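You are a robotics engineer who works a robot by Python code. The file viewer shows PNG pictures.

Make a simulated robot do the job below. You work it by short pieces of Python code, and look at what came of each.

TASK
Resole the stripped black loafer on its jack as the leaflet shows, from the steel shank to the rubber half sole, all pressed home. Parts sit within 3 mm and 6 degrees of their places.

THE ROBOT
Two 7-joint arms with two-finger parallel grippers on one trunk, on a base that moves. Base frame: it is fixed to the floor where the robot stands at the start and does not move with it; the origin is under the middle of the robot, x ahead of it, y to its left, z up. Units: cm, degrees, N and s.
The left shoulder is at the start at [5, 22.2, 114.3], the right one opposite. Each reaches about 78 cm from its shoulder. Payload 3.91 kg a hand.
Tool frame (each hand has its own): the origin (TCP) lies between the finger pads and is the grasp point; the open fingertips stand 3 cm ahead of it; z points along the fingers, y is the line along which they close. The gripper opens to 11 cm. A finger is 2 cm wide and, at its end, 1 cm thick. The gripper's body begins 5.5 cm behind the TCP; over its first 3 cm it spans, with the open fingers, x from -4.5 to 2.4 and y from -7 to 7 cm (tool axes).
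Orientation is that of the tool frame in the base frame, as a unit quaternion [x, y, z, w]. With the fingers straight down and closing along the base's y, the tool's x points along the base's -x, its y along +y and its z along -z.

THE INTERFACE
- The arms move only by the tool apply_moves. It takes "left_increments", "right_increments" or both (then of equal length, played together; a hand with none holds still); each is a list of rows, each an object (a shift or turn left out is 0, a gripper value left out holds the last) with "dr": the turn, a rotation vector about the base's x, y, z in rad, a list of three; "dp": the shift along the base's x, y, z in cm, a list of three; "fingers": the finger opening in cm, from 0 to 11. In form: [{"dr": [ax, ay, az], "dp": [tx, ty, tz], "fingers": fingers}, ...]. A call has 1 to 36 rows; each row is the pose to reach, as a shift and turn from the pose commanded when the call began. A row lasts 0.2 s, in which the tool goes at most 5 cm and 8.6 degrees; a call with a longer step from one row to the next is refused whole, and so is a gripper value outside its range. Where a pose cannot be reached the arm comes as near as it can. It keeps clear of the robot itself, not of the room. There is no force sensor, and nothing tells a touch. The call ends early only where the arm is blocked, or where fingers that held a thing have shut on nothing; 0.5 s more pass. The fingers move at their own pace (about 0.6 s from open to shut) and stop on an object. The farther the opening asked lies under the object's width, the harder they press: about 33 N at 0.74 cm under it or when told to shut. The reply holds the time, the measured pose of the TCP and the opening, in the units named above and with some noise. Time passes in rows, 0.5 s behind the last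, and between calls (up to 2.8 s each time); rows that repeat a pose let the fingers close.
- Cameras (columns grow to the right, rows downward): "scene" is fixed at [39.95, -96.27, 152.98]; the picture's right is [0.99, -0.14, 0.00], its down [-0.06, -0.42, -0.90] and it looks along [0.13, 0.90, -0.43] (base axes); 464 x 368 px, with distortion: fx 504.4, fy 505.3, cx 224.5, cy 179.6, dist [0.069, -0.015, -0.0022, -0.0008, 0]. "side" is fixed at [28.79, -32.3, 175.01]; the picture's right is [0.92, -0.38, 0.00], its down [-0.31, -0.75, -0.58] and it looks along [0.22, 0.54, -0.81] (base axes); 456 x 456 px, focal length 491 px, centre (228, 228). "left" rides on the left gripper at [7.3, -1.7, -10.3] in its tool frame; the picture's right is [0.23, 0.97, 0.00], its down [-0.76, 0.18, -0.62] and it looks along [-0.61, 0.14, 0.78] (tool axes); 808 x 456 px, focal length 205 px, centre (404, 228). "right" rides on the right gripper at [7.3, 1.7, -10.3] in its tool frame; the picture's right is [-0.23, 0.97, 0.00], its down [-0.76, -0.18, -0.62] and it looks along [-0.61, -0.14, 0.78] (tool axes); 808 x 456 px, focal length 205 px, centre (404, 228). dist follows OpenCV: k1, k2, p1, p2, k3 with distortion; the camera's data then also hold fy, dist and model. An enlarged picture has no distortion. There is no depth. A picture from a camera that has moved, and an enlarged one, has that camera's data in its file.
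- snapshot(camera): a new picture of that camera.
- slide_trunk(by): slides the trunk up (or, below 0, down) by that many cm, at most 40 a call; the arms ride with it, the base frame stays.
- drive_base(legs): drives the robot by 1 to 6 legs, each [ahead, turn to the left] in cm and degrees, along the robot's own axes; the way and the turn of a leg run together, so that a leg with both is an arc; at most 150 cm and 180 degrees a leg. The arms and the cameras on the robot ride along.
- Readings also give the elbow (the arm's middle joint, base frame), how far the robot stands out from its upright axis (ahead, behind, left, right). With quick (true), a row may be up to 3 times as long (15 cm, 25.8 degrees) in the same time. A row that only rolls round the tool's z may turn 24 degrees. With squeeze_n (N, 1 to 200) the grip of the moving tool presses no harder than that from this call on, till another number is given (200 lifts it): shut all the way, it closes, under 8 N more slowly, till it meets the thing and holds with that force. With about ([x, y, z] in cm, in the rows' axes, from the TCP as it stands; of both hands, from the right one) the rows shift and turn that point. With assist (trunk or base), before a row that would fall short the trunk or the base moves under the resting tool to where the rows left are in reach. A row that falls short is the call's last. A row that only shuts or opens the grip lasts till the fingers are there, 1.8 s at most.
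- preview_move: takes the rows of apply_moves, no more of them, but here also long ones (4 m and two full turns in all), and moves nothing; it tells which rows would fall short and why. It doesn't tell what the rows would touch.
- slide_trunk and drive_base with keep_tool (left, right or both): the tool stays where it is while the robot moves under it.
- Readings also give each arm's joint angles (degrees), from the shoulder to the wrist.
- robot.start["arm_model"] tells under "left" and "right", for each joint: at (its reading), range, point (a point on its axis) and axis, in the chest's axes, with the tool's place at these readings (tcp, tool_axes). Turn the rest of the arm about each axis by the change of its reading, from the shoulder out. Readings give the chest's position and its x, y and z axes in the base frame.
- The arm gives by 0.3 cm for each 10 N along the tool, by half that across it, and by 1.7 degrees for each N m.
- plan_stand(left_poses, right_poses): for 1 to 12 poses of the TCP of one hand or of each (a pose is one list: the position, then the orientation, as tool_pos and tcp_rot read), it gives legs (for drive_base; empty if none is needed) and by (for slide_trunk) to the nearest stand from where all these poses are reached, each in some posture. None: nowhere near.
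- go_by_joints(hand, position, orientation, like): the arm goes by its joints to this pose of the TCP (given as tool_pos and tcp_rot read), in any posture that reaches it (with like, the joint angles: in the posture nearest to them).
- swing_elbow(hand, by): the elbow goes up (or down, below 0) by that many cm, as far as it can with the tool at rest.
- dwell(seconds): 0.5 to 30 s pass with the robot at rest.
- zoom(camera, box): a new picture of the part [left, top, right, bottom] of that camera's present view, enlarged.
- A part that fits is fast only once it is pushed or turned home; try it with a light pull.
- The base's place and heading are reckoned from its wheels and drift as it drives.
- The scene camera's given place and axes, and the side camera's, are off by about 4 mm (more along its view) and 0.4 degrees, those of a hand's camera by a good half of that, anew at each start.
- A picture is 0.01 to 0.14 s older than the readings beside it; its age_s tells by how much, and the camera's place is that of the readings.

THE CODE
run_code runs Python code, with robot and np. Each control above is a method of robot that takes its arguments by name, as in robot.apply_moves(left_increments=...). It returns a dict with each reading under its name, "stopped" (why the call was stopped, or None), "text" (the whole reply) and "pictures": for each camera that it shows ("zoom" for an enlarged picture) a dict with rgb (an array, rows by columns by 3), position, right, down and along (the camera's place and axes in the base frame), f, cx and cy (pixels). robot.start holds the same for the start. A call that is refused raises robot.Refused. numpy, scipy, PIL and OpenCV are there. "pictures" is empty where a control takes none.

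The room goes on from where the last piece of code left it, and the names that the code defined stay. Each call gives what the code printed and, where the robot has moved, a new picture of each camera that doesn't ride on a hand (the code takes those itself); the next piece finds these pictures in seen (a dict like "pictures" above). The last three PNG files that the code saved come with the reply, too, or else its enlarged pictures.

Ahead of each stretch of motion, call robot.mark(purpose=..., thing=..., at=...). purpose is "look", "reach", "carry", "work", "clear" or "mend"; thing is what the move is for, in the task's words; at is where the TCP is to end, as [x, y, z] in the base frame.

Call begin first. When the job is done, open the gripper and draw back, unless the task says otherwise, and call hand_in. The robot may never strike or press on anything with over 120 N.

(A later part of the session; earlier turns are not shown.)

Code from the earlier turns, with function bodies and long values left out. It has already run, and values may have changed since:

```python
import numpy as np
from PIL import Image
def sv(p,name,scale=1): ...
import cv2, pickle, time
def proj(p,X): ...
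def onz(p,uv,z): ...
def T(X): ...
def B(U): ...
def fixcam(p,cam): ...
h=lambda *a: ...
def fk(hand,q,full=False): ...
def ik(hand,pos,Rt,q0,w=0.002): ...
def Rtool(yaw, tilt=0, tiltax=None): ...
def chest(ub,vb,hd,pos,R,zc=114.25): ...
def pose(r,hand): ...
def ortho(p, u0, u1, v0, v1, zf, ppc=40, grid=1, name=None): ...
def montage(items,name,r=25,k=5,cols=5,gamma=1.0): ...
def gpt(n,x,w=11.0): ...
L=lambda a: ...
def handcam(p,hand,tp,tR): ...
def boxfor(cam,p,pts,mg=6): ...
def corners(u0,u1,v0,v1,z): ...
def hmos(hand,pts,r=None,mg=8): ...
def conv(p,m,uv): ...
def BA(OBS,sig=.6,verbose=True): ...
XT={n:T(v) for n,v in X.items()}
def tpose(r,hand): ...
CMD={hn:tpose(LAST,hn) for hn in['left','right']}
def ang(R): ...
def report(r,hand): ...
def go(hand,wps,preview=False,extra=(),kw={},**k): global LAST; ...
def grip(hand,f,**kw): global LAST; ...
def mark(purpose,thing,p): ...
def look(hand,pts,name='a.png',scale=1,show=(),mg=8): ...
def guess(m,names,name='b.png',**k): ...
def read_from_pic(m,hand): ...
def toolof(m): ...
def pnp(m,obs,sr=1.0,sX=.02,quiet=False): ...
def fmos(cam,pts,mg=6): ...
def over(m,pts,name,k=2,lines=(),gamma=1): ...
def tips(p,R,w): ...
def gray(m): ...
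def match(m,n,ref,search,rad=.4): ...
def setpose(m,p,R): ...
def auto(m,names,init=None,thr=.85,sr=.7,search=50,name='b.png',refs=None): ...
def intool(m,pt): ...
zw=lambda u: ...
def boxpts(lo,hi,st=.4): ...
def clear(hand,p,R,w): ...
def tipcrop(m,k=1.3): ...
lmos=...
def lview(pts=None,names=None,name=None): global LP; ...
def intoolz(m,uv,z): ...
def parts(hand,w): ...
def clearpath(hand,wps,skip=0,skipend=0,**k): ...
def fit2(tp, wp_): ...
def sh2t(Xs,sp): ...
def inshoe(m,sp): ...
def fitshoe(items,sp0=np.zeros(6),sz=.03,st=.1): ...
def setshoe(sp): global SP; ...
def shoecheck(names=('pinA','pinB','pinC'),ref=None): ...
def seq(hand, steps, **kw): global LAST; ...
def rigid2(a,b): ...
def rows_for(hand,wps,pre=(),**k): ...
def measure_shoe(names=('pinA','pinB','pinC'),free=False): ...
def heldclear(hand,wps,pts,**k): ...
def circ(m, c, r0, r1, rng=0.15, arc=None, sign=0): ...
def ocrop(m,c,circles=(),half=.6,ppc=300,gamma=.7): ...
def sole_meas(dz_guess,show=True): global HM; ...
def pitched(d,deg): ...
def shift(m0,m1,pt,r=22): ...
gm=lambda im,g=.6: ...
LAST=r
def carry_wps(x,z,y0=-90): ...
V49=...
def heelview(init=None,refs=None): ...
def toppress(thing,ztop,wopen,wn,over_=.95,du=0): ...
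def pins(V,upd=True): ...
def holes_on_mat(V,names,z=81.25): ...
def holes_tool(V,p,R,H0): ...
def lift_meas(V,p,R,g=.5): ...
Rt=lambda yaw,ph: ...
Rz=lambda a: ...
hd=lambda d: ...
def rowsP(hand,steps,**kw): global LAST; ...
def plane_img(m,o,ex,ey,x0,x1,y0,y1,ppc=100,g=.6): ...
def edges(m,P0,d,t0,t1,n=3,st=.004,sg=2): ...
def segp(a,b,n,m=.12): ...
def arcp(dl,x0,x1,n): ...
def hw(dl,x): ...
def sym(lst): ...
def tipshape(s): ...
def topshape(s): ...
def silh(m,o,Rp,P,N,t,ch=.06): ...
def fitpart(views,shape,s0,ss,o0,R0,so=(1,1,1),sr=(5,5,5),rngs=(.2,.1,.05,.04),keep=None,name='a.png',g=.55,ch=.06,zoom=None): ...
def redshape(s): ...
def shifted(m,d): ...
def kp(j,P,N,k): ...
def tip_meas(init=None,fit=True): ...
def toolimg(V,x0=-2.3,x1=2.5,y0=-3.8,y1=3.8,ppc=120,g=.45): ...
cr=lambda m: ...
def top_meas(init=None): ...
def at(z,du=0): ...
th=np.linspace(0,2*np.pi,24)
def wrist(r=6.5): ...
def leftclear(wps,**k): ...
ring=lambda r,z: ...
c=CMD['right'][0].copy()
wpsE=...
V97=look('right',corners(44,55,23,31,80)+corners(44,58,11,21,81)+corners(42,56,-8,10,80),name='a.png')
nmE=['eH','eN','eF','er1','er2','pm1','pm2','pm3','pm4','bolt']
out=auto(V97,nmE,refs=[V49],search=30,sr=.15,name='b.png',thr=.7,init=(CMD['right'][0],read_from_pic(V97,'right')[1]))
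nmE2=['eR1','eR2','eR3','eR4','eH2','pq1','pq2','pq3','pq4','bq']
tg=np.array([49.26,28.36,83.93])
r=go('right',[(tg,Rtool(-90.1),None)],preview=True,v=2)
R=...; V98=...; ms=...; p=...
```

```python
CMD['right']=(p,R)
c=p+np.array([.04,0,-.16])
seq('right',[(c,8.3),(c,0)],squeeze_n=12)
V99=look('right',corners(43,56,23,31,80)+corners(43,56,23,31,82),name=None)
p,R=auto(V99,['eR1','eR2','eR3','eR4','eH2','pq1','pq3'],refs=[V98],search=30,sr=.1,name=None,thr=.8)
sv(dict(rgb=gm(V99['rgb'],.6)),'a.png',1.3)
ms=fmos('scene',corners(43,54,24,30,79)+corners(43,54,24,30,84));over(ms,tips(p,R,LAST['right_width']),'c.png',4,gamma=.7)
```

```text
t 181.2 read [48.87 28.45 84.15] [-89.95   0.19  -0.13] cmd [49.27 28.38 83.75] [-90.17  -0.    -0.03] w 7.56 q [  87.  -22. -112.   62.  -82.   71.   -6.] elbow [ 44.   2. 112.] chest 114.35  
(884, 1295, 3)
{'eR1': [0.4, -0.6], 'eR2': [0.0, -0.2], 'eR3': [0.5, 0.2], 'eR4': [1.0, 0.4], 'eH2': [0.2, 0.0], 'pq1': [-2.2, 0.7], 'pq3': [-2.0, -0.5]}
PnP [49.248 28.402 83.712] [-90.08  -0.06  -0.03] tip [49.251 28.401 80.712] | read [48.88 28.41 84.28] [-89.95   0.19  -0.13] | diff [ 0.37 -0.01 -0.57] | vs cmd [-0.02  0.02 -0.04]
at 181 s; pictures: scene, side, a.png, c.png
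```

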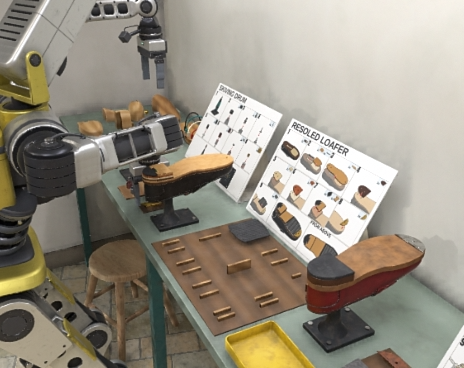

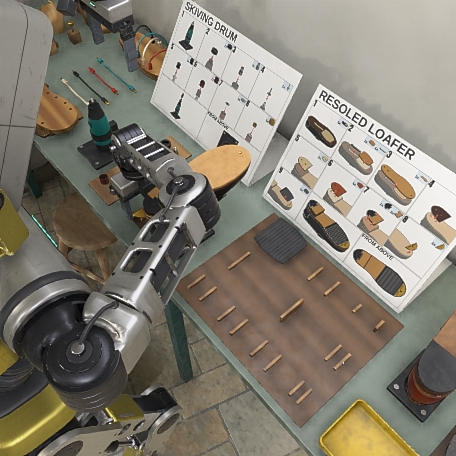

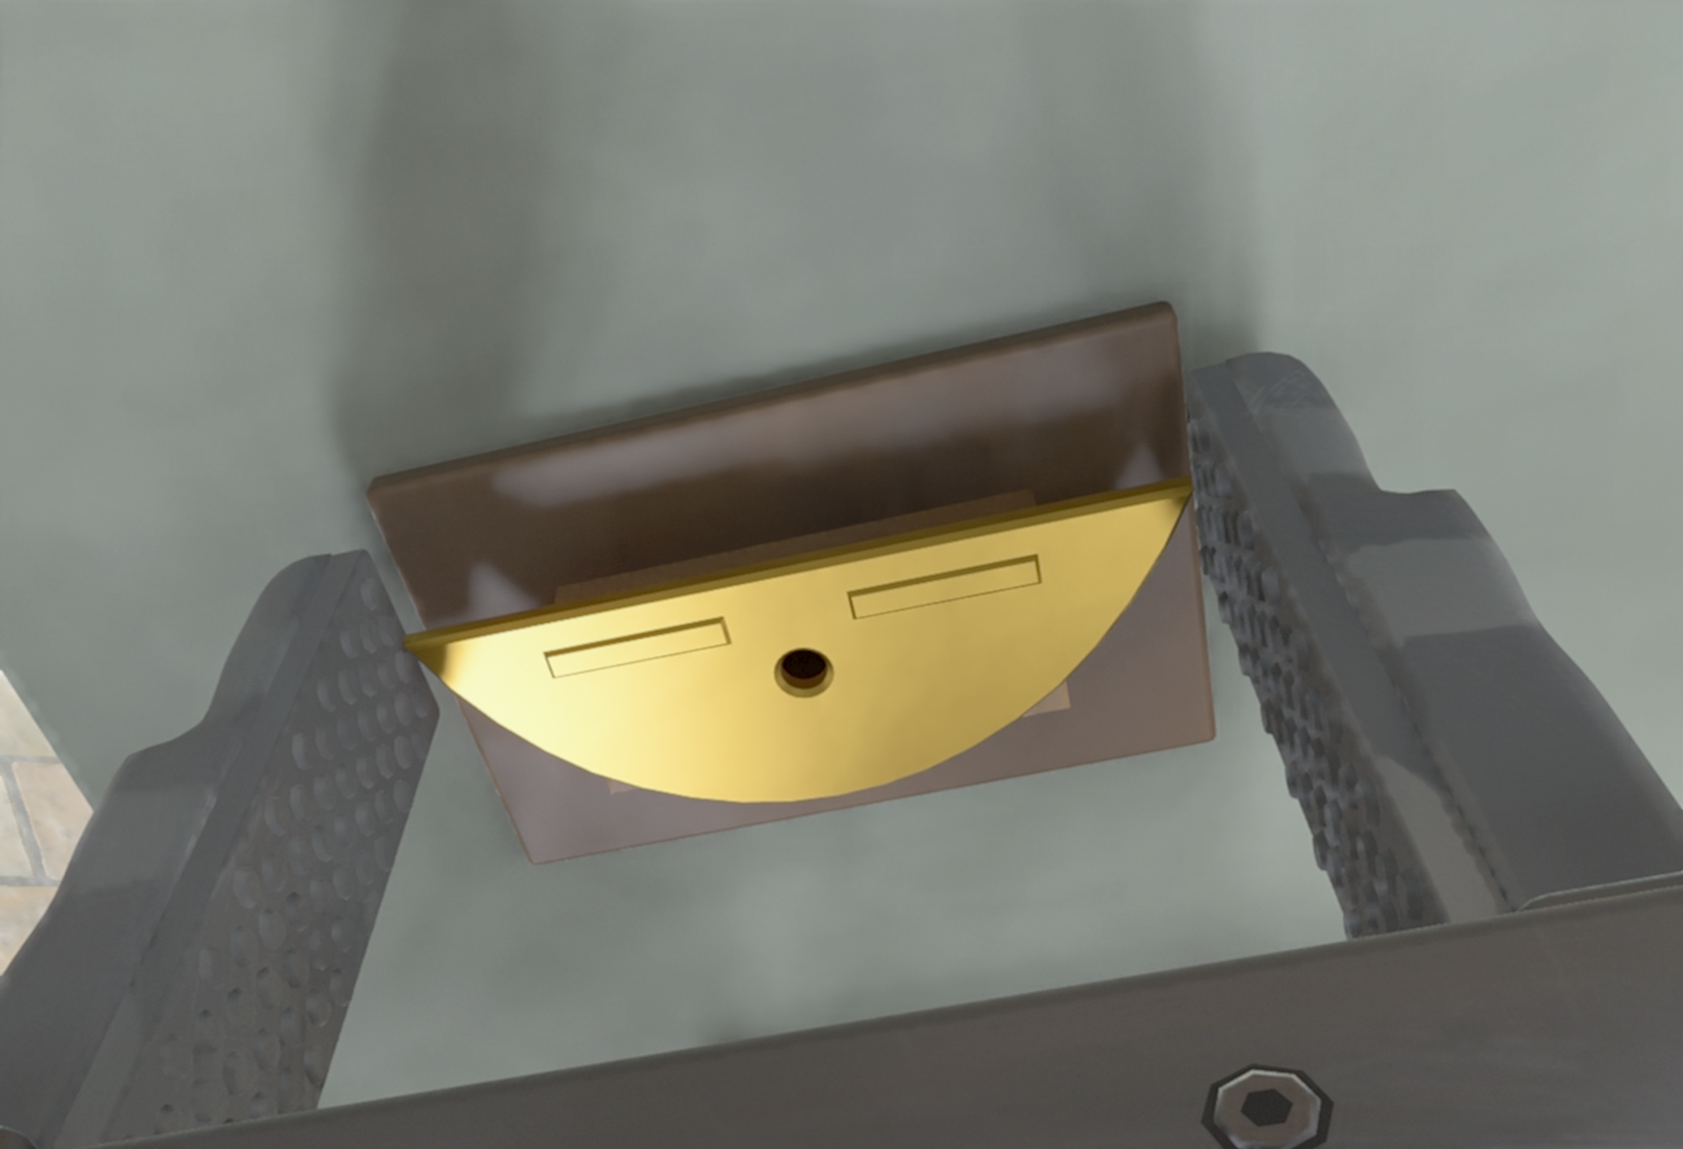

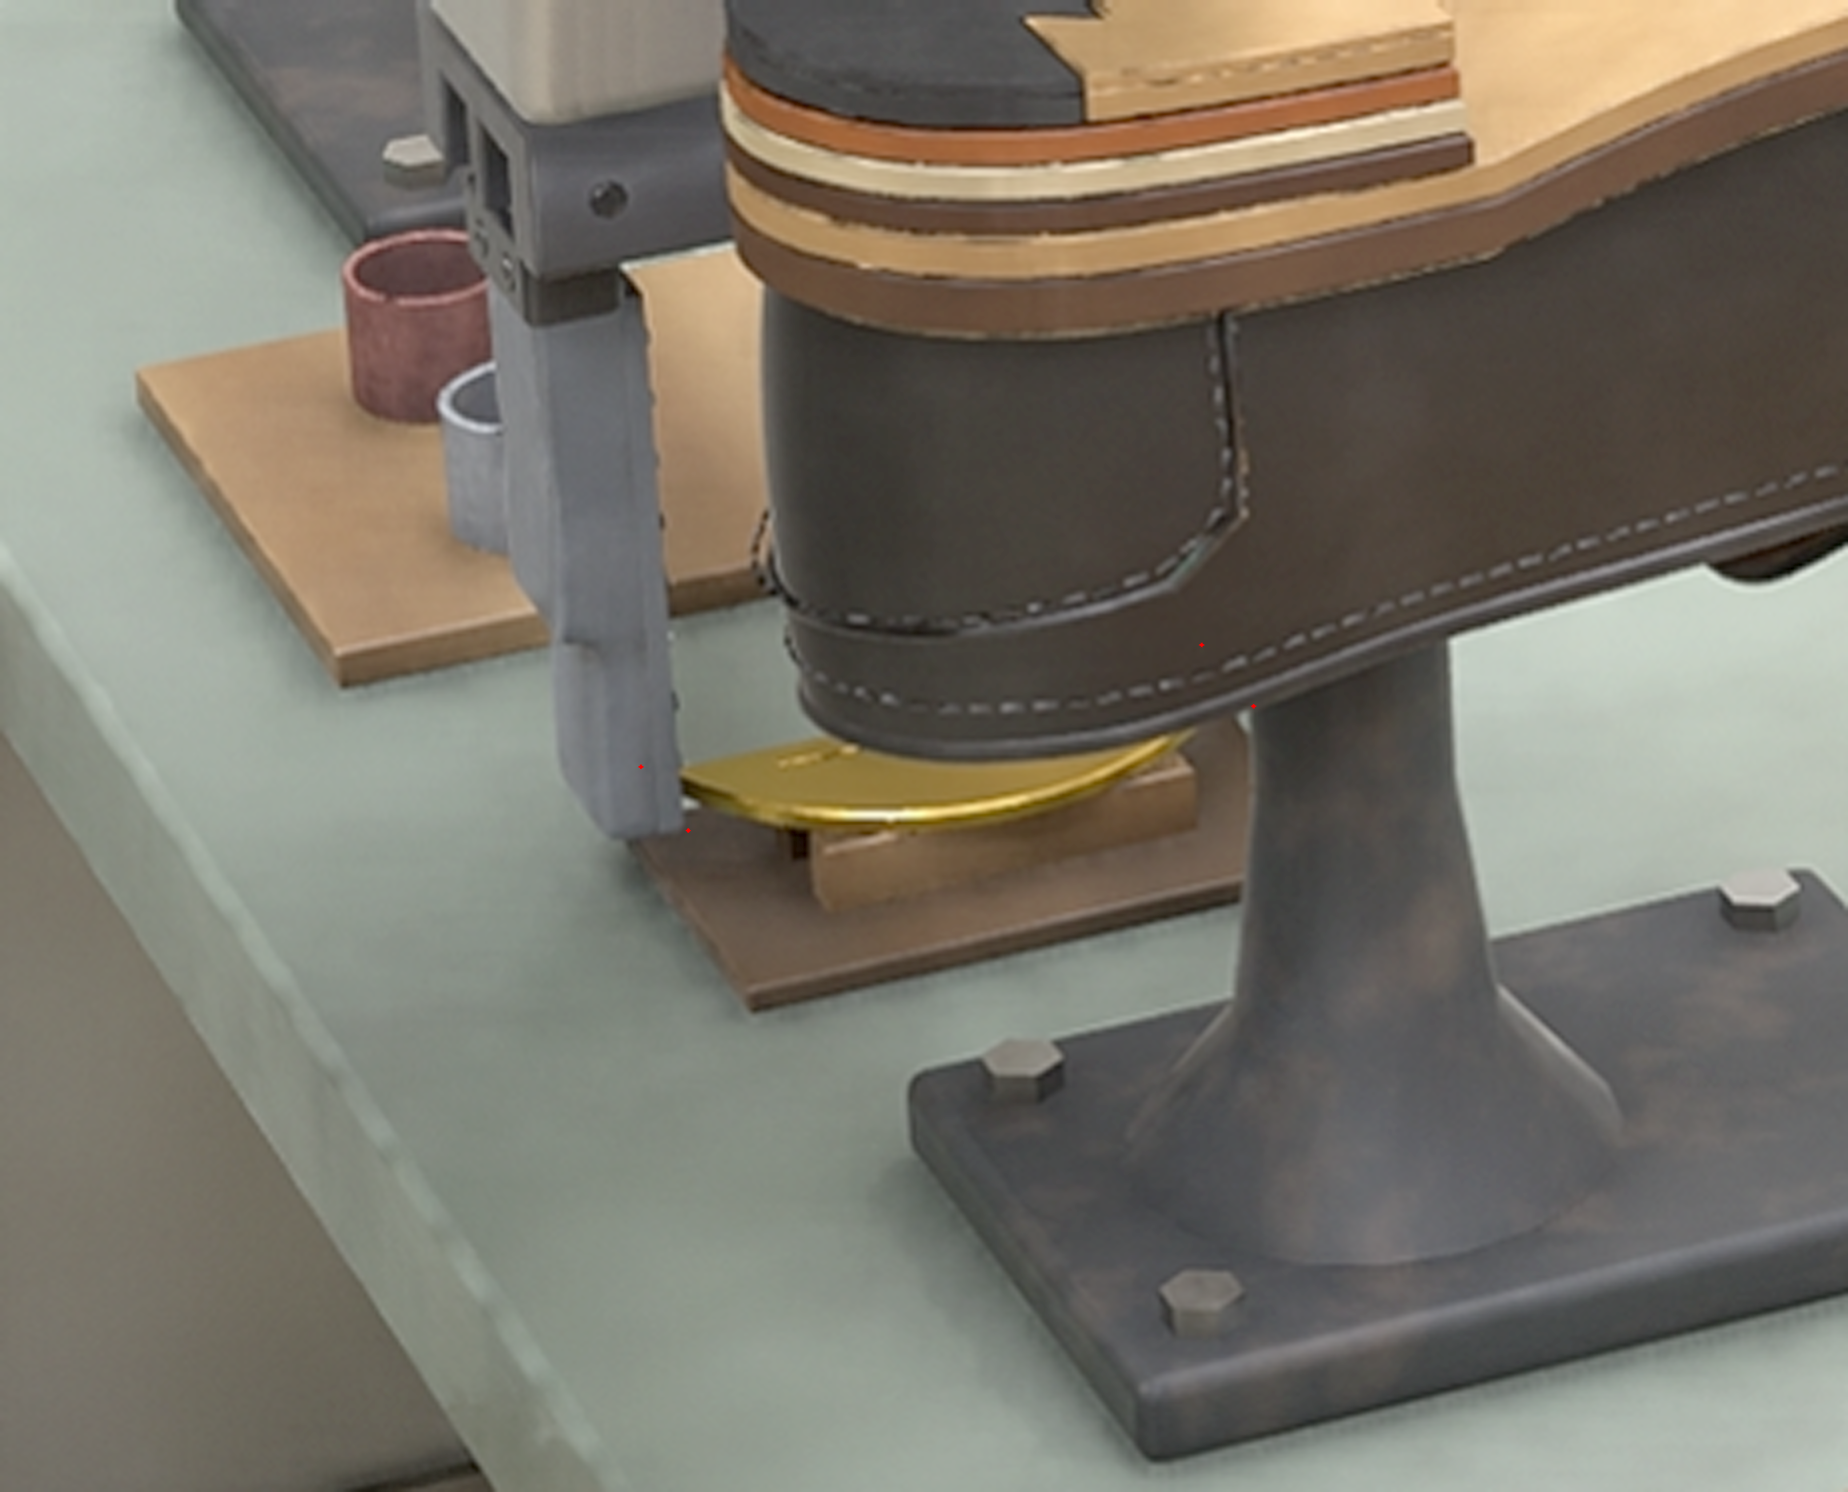

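```python
CMD['right']=(p,R)
c3,r3,sc_=circ(V99,np.array([49.19,27.29,81.1]),.27,.3,rng=.08,sign=1);print(c3,r3,sc_)
ed=[edges(V99,np.array([u_,0,81.1]),np.array([0,1.,0]),28.2,28.45,1)[0][0] for u_ in (46.2,47.5,49.2,51,52.3)];print(ed)
yawE=-90+np.degrees(np.polyfit([46.2,47.5,49.2,51,52.3],ed,1)[0]);print(yawE)
oT=R.T@(c3-p);RTq=R.T@Rz(yawE);print(oT,RTq)
mark('carry','brass toe plate',np.array([67.43,15.74,99.65]))
seq('right',[(p+[0,0,.25],None),(p+[0,0,.8],None),(p+[0,0,1.3],None)])
V100=look('right',corners(43,56,23,31,80)+corners(43,56,23,31,83),name=None)
p,R=auto(V100,['pq1','pq2','pq3','pq4'],refs=[V98],search=30,sr=.05,name=None,thr=.8) or CMD['right']
a,b=toolimg(V99,-1.6,2,-4.2,4.2,ppc=110,g=.7),toolimg(V100,-1.6,2,-4.2,4.2,ppc=110,g=.7)
Image.fromarray(np.vstack([a,b,np.clip(128+2*(b.astype(int)-a),0,255).astype(np.uint8)])).save('a.png')
def plate_edges(V):
    pp,RR=toolof(V);Rp_=RR@RTq;o=pp+RR@oT;ex,ey=Rp_[:,0],Rp_[:,1]
    print('tip',[edges(V,o+y*ey,ex,1.2,1.9,1)[0][0] for y in(-.3,0,.3)],'chord',[edges(V,o+y*ey,ex,-1.16,-.95,1)[0][0] for y in(-3,0,3)])
plate_edges(V99);plate_edges(V100)
```

```text
[49.167 27.276 81.1  ] 0.29300000000000004 7.073419
[28.412, 28.404, 28.388, 28.376, 28.364]
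-90.45258383817217
[-1.12505124 -0.08217873  2.61257217] [[-0.99997913 -0.00643487 -0.00057698]
 [-0.00643543  0.99997881  0.00098178]
 [ 0.00057065  0.00098547 -0.99999935]]
t 182.1 read [49.03 28.42 85.52] [-90.04   0.16   0.03] cmd [49.25 28.4  85.01] [-90.08  -0.06  -0.03] w 7.56 q [  89.  -22. -110.   63.  -81.   72.   -6.] elbow [ 44.   1. 113.] chest 114.35  
(896, 1264, 3)
{'pq1': [0.2, 0.4], 'pq3': [0.4, -0.3], 'pq4': [-0.6, -0.1]}
PnP [49.307 28.4   84.949] [-90.1   -0.06  -0.03] tip [49.31  28.398 81.949] | read [48.88 28.5  85.56] [-90.06   0.22  -0.07] | diff [ 0.42 -0.1  -0.61] | vs cmd [ 0.06 -0.   -0.06]
tip [1.54, 1.56, 1.54] chord [-1.112, -1.112, -1.112]
tip [1.536, 1.556, 1.536] chord [-1.112, -1.112, -1.112]
at 182 s; pictures: scene, side, a.png
```

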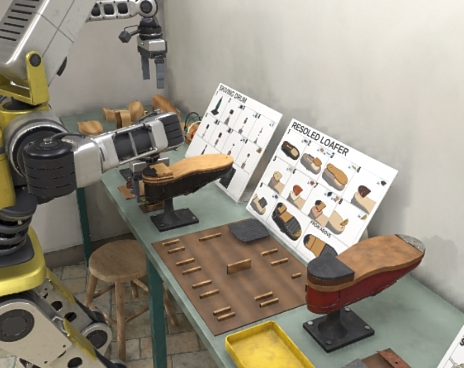

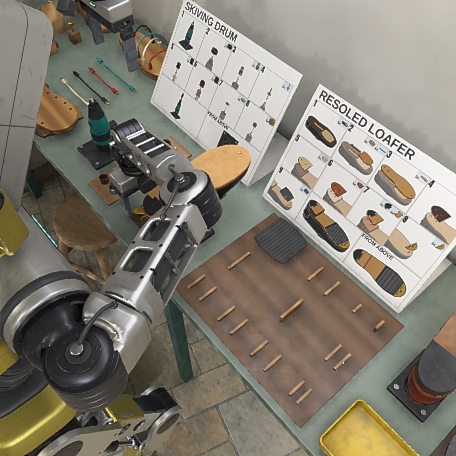

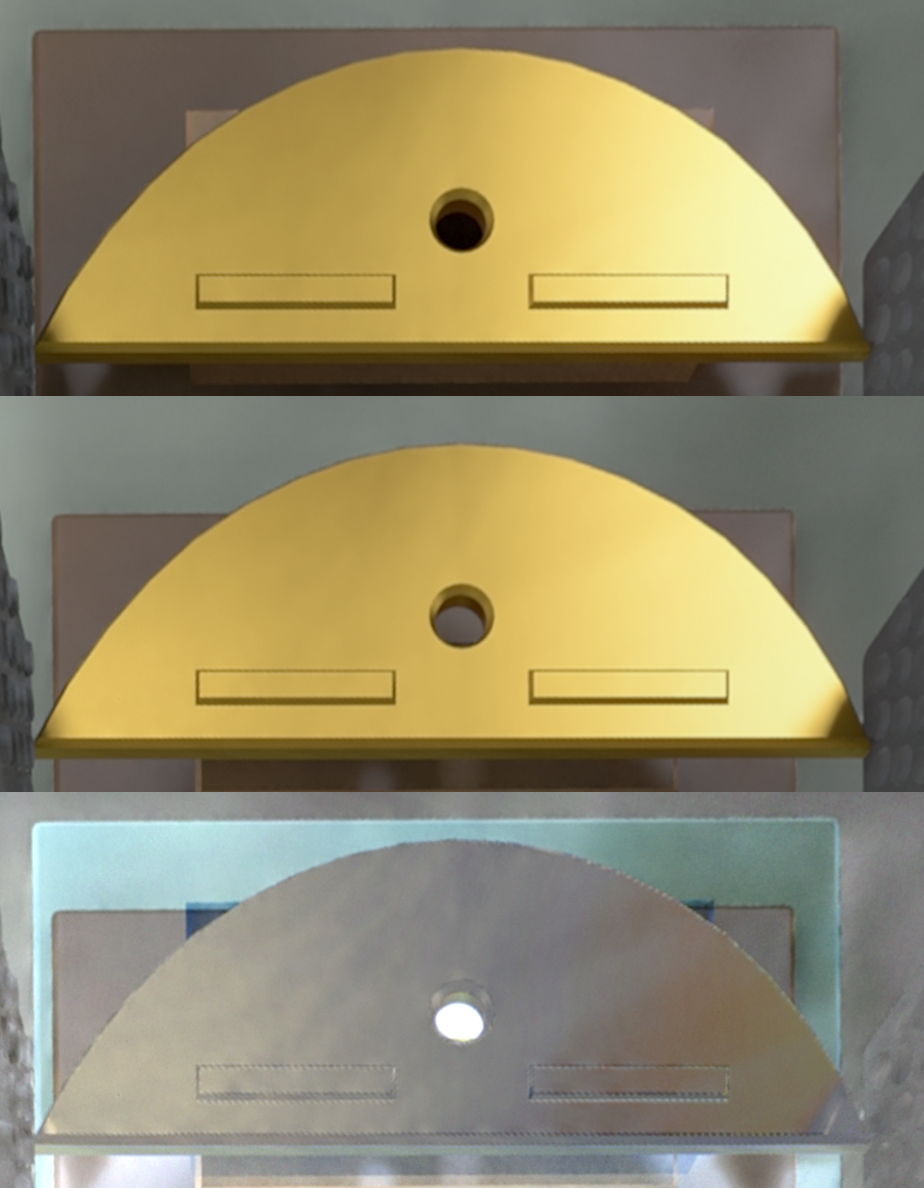

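```python
CMD['right']=(p,R)
ptsT=corners(56,72,10,22,95.5)+corners(56,72,10,22,97.5)
MLt=lmos(ptsT);St=fmos('scene',ptsT);SDt=fmos('side',ptsT)
ims=[gm(ortho(m,56,71.5,10,22,96.57,ppc=50,grid=1),.8) for m in (MLt,SDt,St)]
Image.fromarray(np.hstack(ims)).save('a.png')
c0=XT['pinC']
Image.fromarray(np.vstack([np.hstack([ocrop(m,np.array([c0[0],c0[1],z]),[(c0,r_,(0,255,255))],half=.8,ppc=300) for m in (MLt,SDt,St)]) for z,r_ in((96.57,.285),(96.825,.13))])).save('b.png')
```

```text
at 182 s; pictures: a.png, b.png
```

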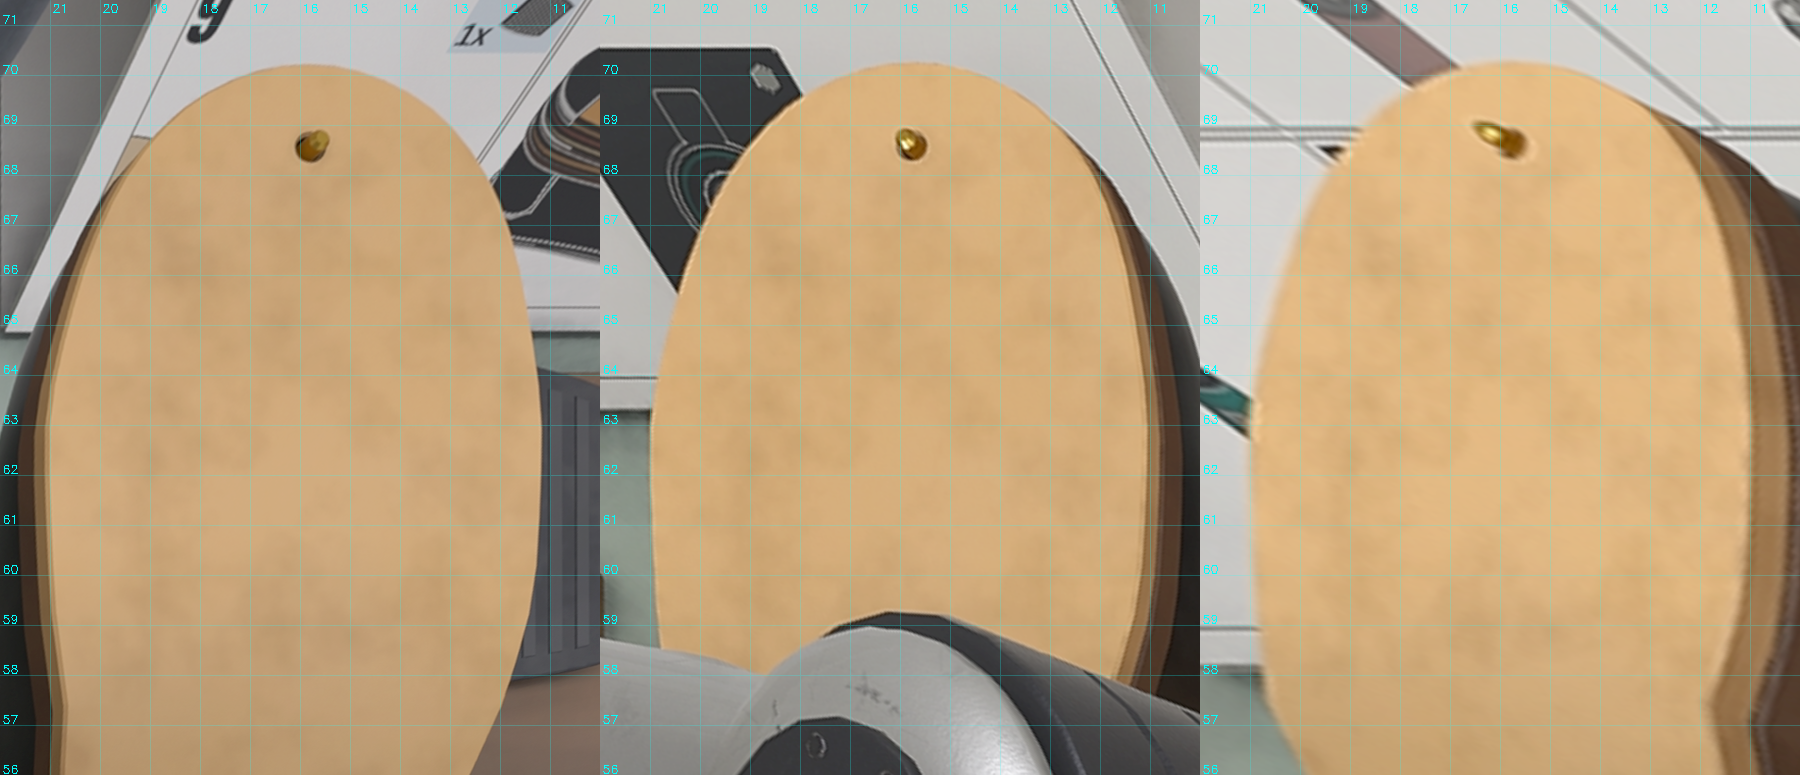

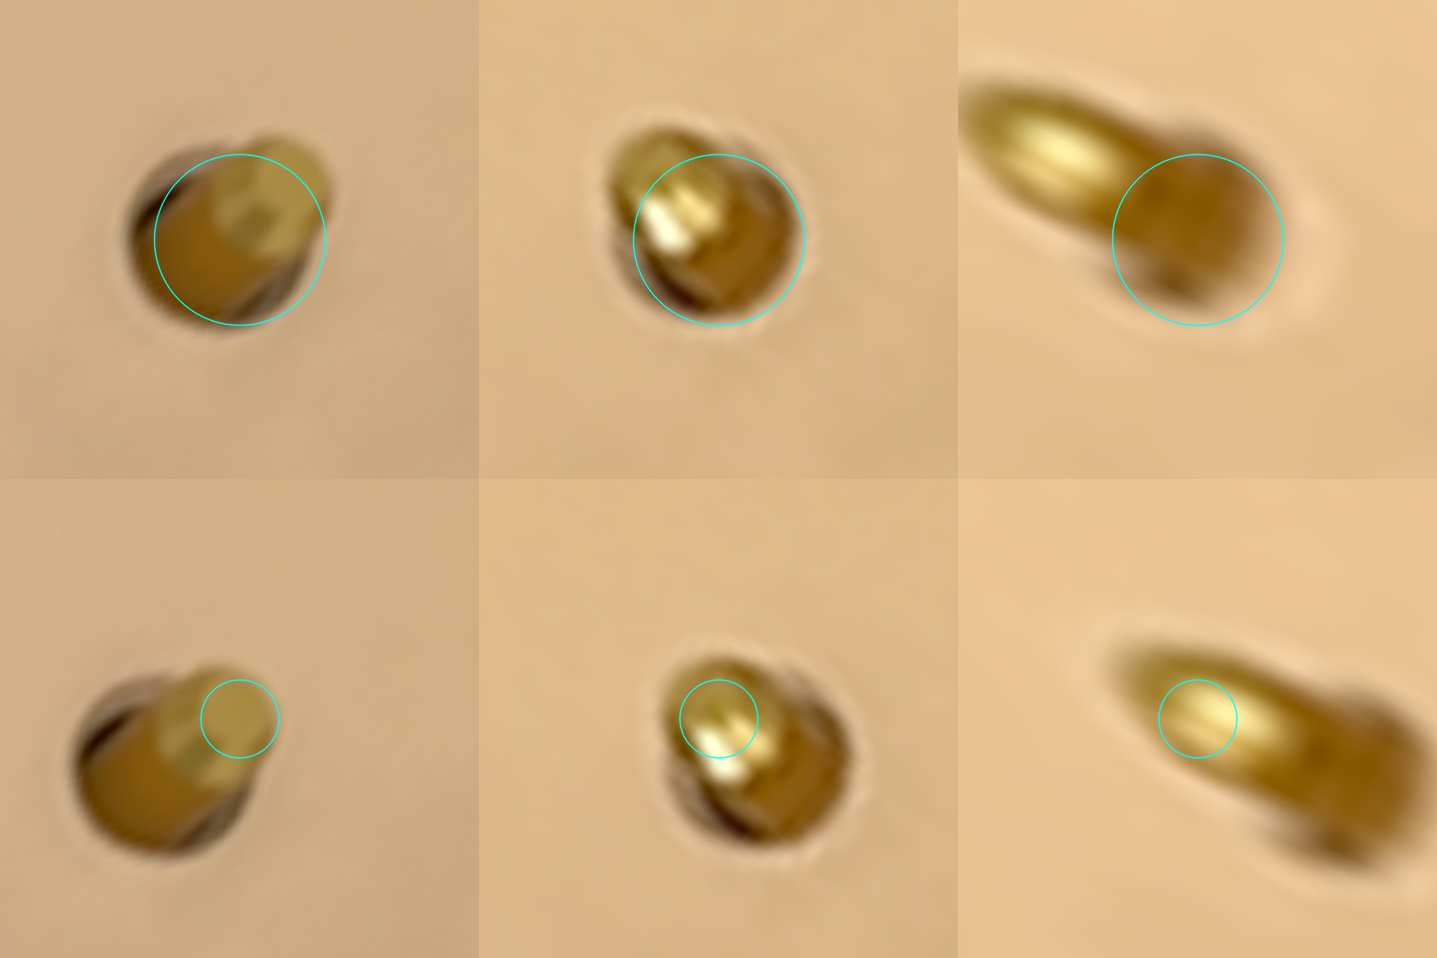

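```python
XT['pinC']=np.array([68.58,15.77,96.85])
pp,RR=toolof(V100);Rp_=RR@RTq;o=pp+RR@oT
angs=np.radians(np.arange(-102,103,6.))
rP=[]
for a in angs:
    d=Rp_@[np.cos(a),np.sin(a),0];r0=1.55+2.3*(abs(a)/1.83)**2.5
    rP.append(edges(V100,o,d,r0-.35,r0+.35,1)[0][0])
rP=np.array(rP);PO=np.c_[rP*np.cos(angs),rP*np.sin(angs)];print(rP)
def sole_out(m,c,yaw=1.2,rng=.3):
    out=[]
    for a,r0 in zip(angs,rP):
        d=Rz(yaw)@[np.cos(a),np.sin(a),0];out.append(edges(m,c,d,r0+.1-rng,r0+.1+rng,1,sg=5)[0][0])
    return np.array(out)
for m,c in((MLt,[68.56,15.80,96.57]),(SDt,[68.6,15.77,96.57])):
    print((sole_out(m,np.array(c))-rP).round(2))
ims=[]
for m,c in((MLt,[68.56,15.80,96.57]),(SDt,[68.6,15.77,96.57])):
    im=gm(ortho(m,65.5,71,10.5,21,96.57,ppc=150,grid=0),.9).copy()
    Q=np.array(c)[:2]+PO@Rz(1.2)[:2,:2].T
    for q_ in Q: cv2.circle(im,(int((21-q_[1])*150),int((71-q_[0])*150)),2,(255,0,0),-1)
    ims.append(im)
Image.fromarray(np.vstack(ims)).save('a.png')
```

```text
[3.575 3.305 3.054 2.829 2.618 2.447 2.275 2.13  2.006 1.902 1.81  1.743 1.681 1.634 1.6   1.57  1.55  1.556 1.55  1.566 1.6   1.626 1.677 1.743 1.81  1.898 2.002 2.13  2.279 2.459 2.646 2.869 3.118
 3.405 3.747]
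[0.2  0.16 0.05 0.05 0.06 0.06 0.06 0.07 0.06 0.06 0.08 0.07 0.08 0.08 0.1  0.1  0.1  0.1  0.11 0.11 0.12 0.13 0.14 0.14 0.15 0.16 0.16 0.18 0.18 0.2  0.2  0.23 0.27 0.36 0.38]
[0.18 0.35 0.22 0.17 0.14 0.12 0.12 0.11 0.11 0.12 0.1  0.1  0.1  0.1  0.11 0.1  0.12 0.09 0.1  0.11 0.1  0.1  0.12 0.09 0.1  0.12 0.12 0.13 0.15 0.15 0.16 0.15 0.14 0.2  0.18]
at 182 s; pictures: a.png
```

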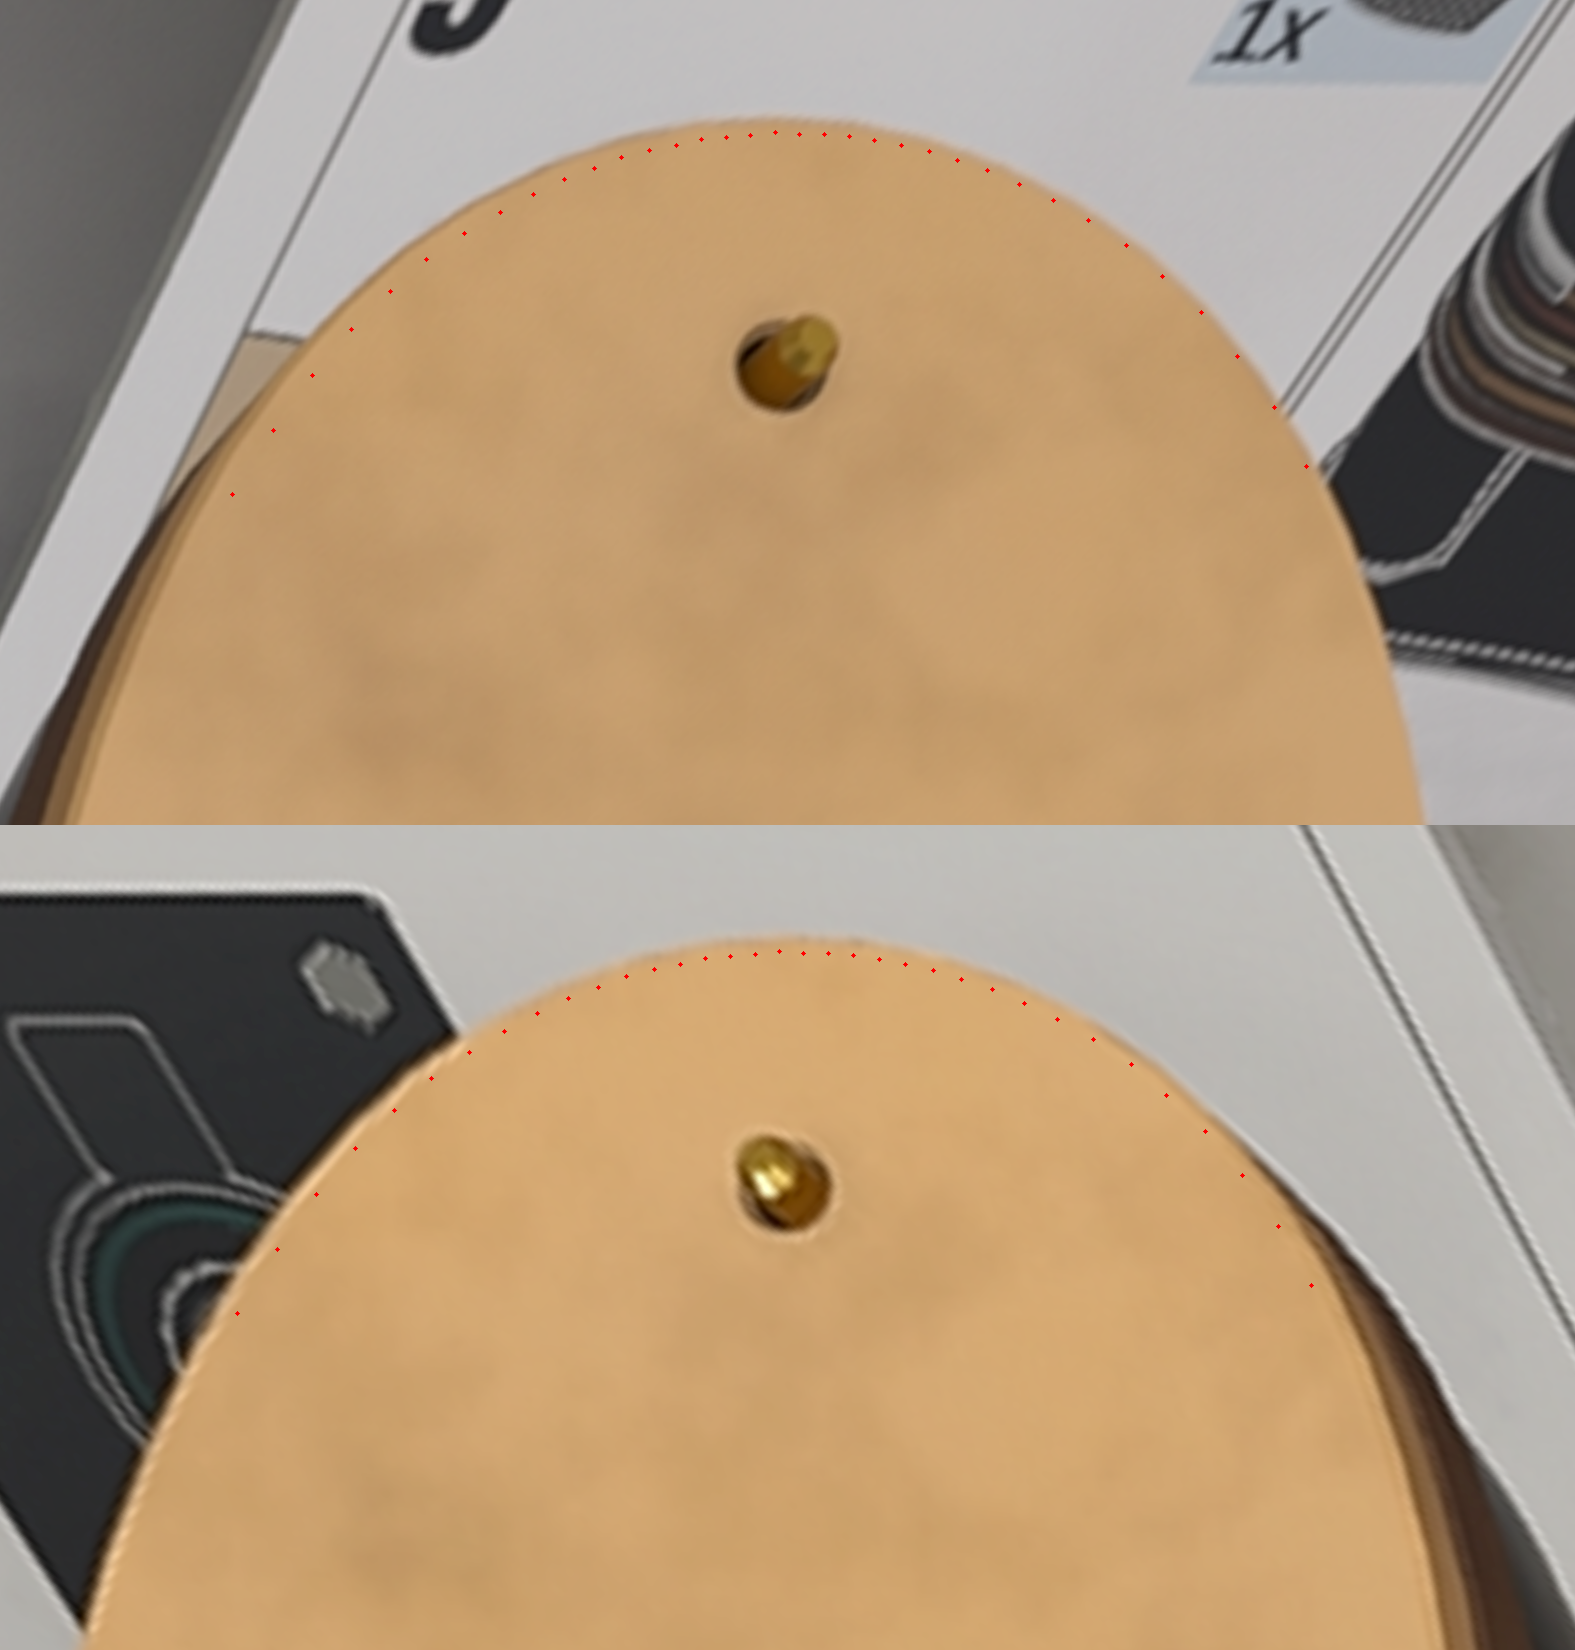

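```python
def wrist(r=4.7): return np.array([[r*np.cos(t),r*np.sin(t),z] for t in th for z in np.arange(-22.5,-10,1.)])
RE=Rz(.5)@RTq.T
pE=np.array([68.58,15.77,96.87])-RE@oT;print(pE,ang(RE))
wpsC=[(np.array([50.5,27.8,93]),Rtool(-84),None),(np.array([55.5,24,101.8]),Rtool(-55),None),(np.array([pE[0],pE[1],102.9]),RE,None)]
ptsE=oT+np.c_[np.vstack([PO,PO]),np.r_[np.zeros(len(PO)),np.full(len(PO),-.3)]]@RTq.T
clearpath('right',wpsC,v=3.6);heldclear('right',wpsC,ptsE,v=3.6);leftclear(wpsC,v=3.6)
r=go('right',wpsC,preview=True,v=3.6)
```

```text
[67.45236395 15.83252485 99.48200202] [ 0.87 -0.03  0.06]
{'body': 5.49, 'blk': 3.48, 'cam': 14.23, 'carr': 5.63, 'wrist': 5.57} fingers [7.1 7.1 7.  6.1 4.4 2.6 1.6 2.7 2.5 2.2 2.3 2.5 2.6 2.8 2.9 2.9]
held [7.7 6.3 5.3 4.6 3.5 2.4 2.1 2.  2.2 2.4 2.5 2.7 2.8 3.  3.1 3.1] umax 70.1
left [ 5.3  3.3  1.1  1.1  1.5  1.5  1.4  1.6  2.2  3.6  5.4  7.4  9.6 11.9 13.3 13.7]
16 every row is in reach
at 182 s; pictures: scene, side
```

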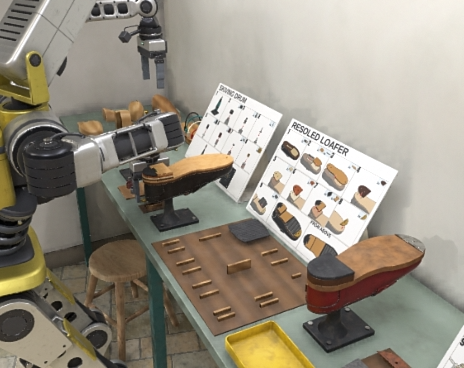

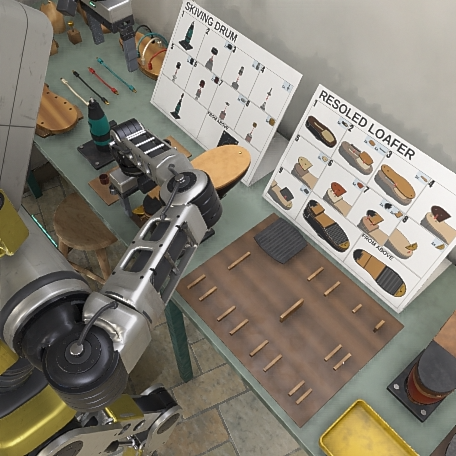

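```python
print({k:(v.min(0).round(1).tolist(),v.max(0).round(1).tolist()) for k,v in parts('right',8).items()})
wpsC=[(np.array([48.8,26.9,93]),Rtool(-84),None),(np.array([50.6,24.0,101.9]),Rtool(-62),None),(np.array([pE[0],pE[1],102.9]),RE,None)]
clearpath('right',wpsC,v=3.6);heldclear('right',wpsC,ptsE,v=3.6);leftclear(wpsC,v=3.6)
r=go('right',wpsC,preview=True,v=3.6)
```

```text
{'body': ([-2.4, -5.6, -10.8], [2.4, 5.6, -5.5]), 'blk': ([-4.5, -2.3, -10.3], [-2.0, 2.3, -6.0]), 'cam': ([5.9, 0.2, -13.9], [10.7, 4.1, -9.7]), 'carr': ([-1.3, -5.8, -6.5], [1.3, 5.8, -4.3]), 'wrist': ([-4.5, -4.5, -23.0], [4.5, 4.5, -15.0]), 'fing': ([-1.0, -5.1, -4.0], [1.0, 5.1, 3.1])}
{'body': 5.0, 'blk': 2.93, 'cam': 14.17, 'carr': 5.67, 'wrist': 5.52} fingers [7.1 6.8 6.4 5.6 4.  2.3 2.1 2.3 2.6 2.6 2.4 2.6 2.7 2.8 2.9 2.9]
held [7.7 6.2 4.8 3.9 2.9 1.9 2.3 2.5 2.4 2.5 2.6 2.8 2.9 3.  3.1 3.1] umax 70.1
left [ 5.4  3.6  2.5  3.   2.9  3.3  3.6  4.   4.5  5.   6.2  7.8  9.8 12.  13.3 13.7]
16 every row is in reach
at 182 s; pictures: scene, side
```

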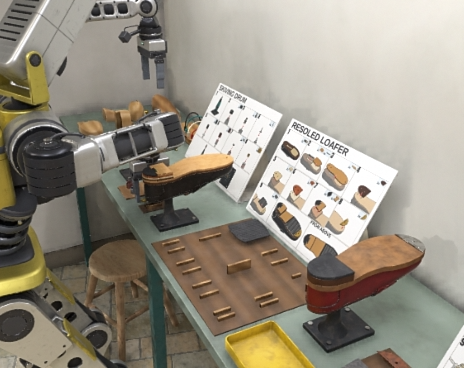

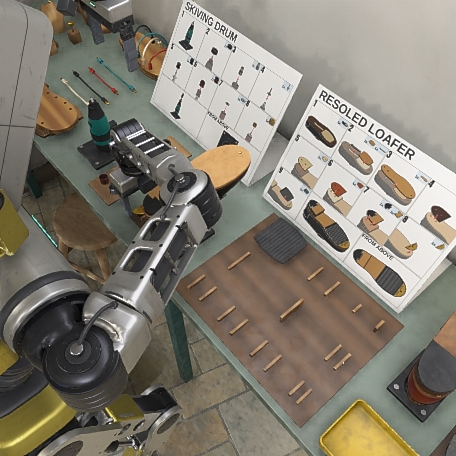

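```python
mark('carry','brass toe plate',np.array([pE[0],pE[1],99.65]))
wpsC[1]=(np.array([50.6,24.3,102.1]),Rtool(-62),None)
go('right',wpsC,v=3.4,w=7)
ptsV=corners(60,72,9,23,96.5)+corners(60,74,-5,32,80)+corners(65,71,10,22,100)
V101=look('right',ptsV,name='a.png')
setpose(V101,*CMD['right']);plate_edges(V101)
```

```text
t 186.3 read [ 67.12  15.72 103.49] [ 1.   -0.29 -0.39] cmd [ 67.45  15.83 102.9 ] [ 0.87 -0.03  0.06] w 7.56 q [ 100.  -12.  -94.   33.  -80.   96. -135.] elbow [ 46.  -4. 119.] chest 114.35  
(1328, 1709, 3)
tip [1.532, 1.552, 1.552] chord [-1.104, -1.104, -1.108]
at 186 s; pictures: scene, side, a.png
```

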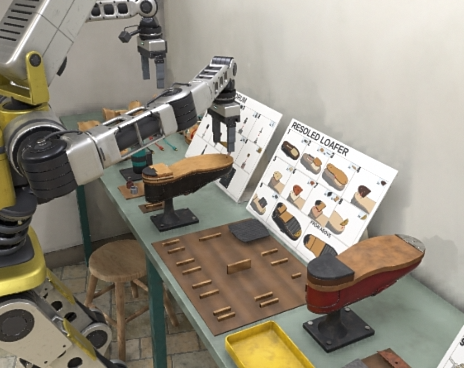

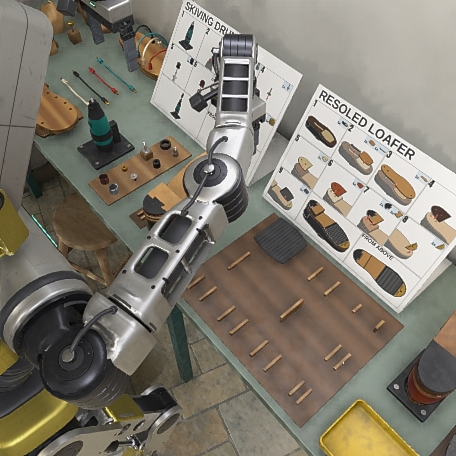

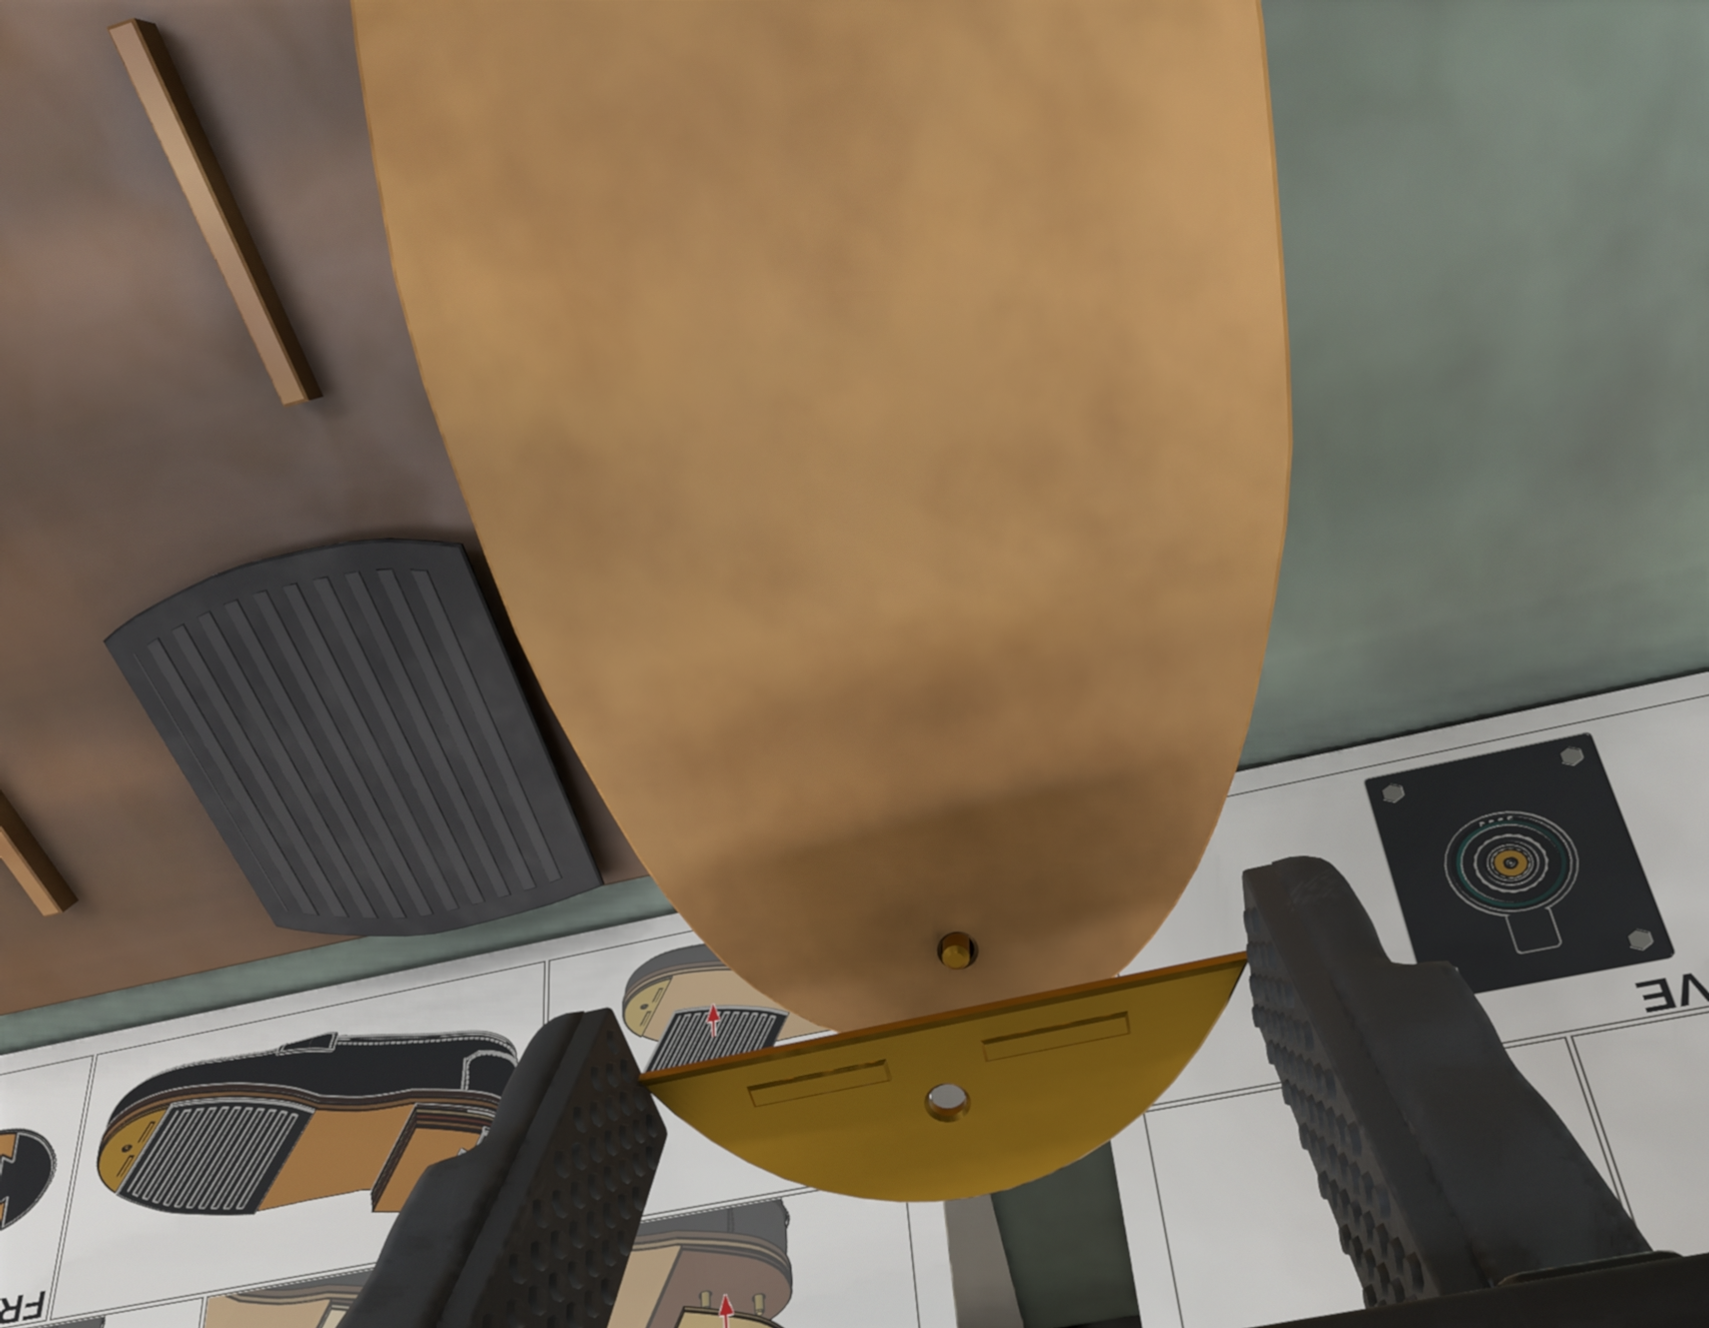

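```python
ptsV=corners(50,72,9,23,96.5)+corners(44,74,-8,32,80)+corners(65,71,10,22,100)
V101=look('right',ptsV,name='a.png')
cand=[n for n in XT if n[:2] in('ra','rb','rc','pm') or n in('uNB','uNF','uFB','uFF','mN2','mNL','mFL')]
allrefs=[v for k,v in globals().items() if k[0]=='V' and k[1:].isdigit() and isinstance(v,dict) and 'obs' in v]
p,R=auto(V101,cand,refs=allrefs,search=40,sr=.3,name='b.png',thr=.85,init=(CMD['right'][0],read_from_pic(V101,'right')[1]))
```

```text
(1487, 2689, 3)
{'uFF': [0.7, 0.4], 'uNF': [0.1, 0.4], 'ra6': [-0.2, -2.8], 'ra7': [-0.2, 0.0], 'rb4': [0.8, 5.1], 'rc3': [-1.8, -4.1]}
PnP [ 67.367  15.663 103.094] [ 1.08 -0.44 -0.47] tip [ 67.391  15.639 100.094] | read [ 67.17  15.82 103.62] [ 0.85 -0.27 -0.32] | diff [ 0.19 -0.16 -0.53] | vs cmd [-0.09 -0.17  0.19]
at 186 s; pictures: a.png, b.png
```

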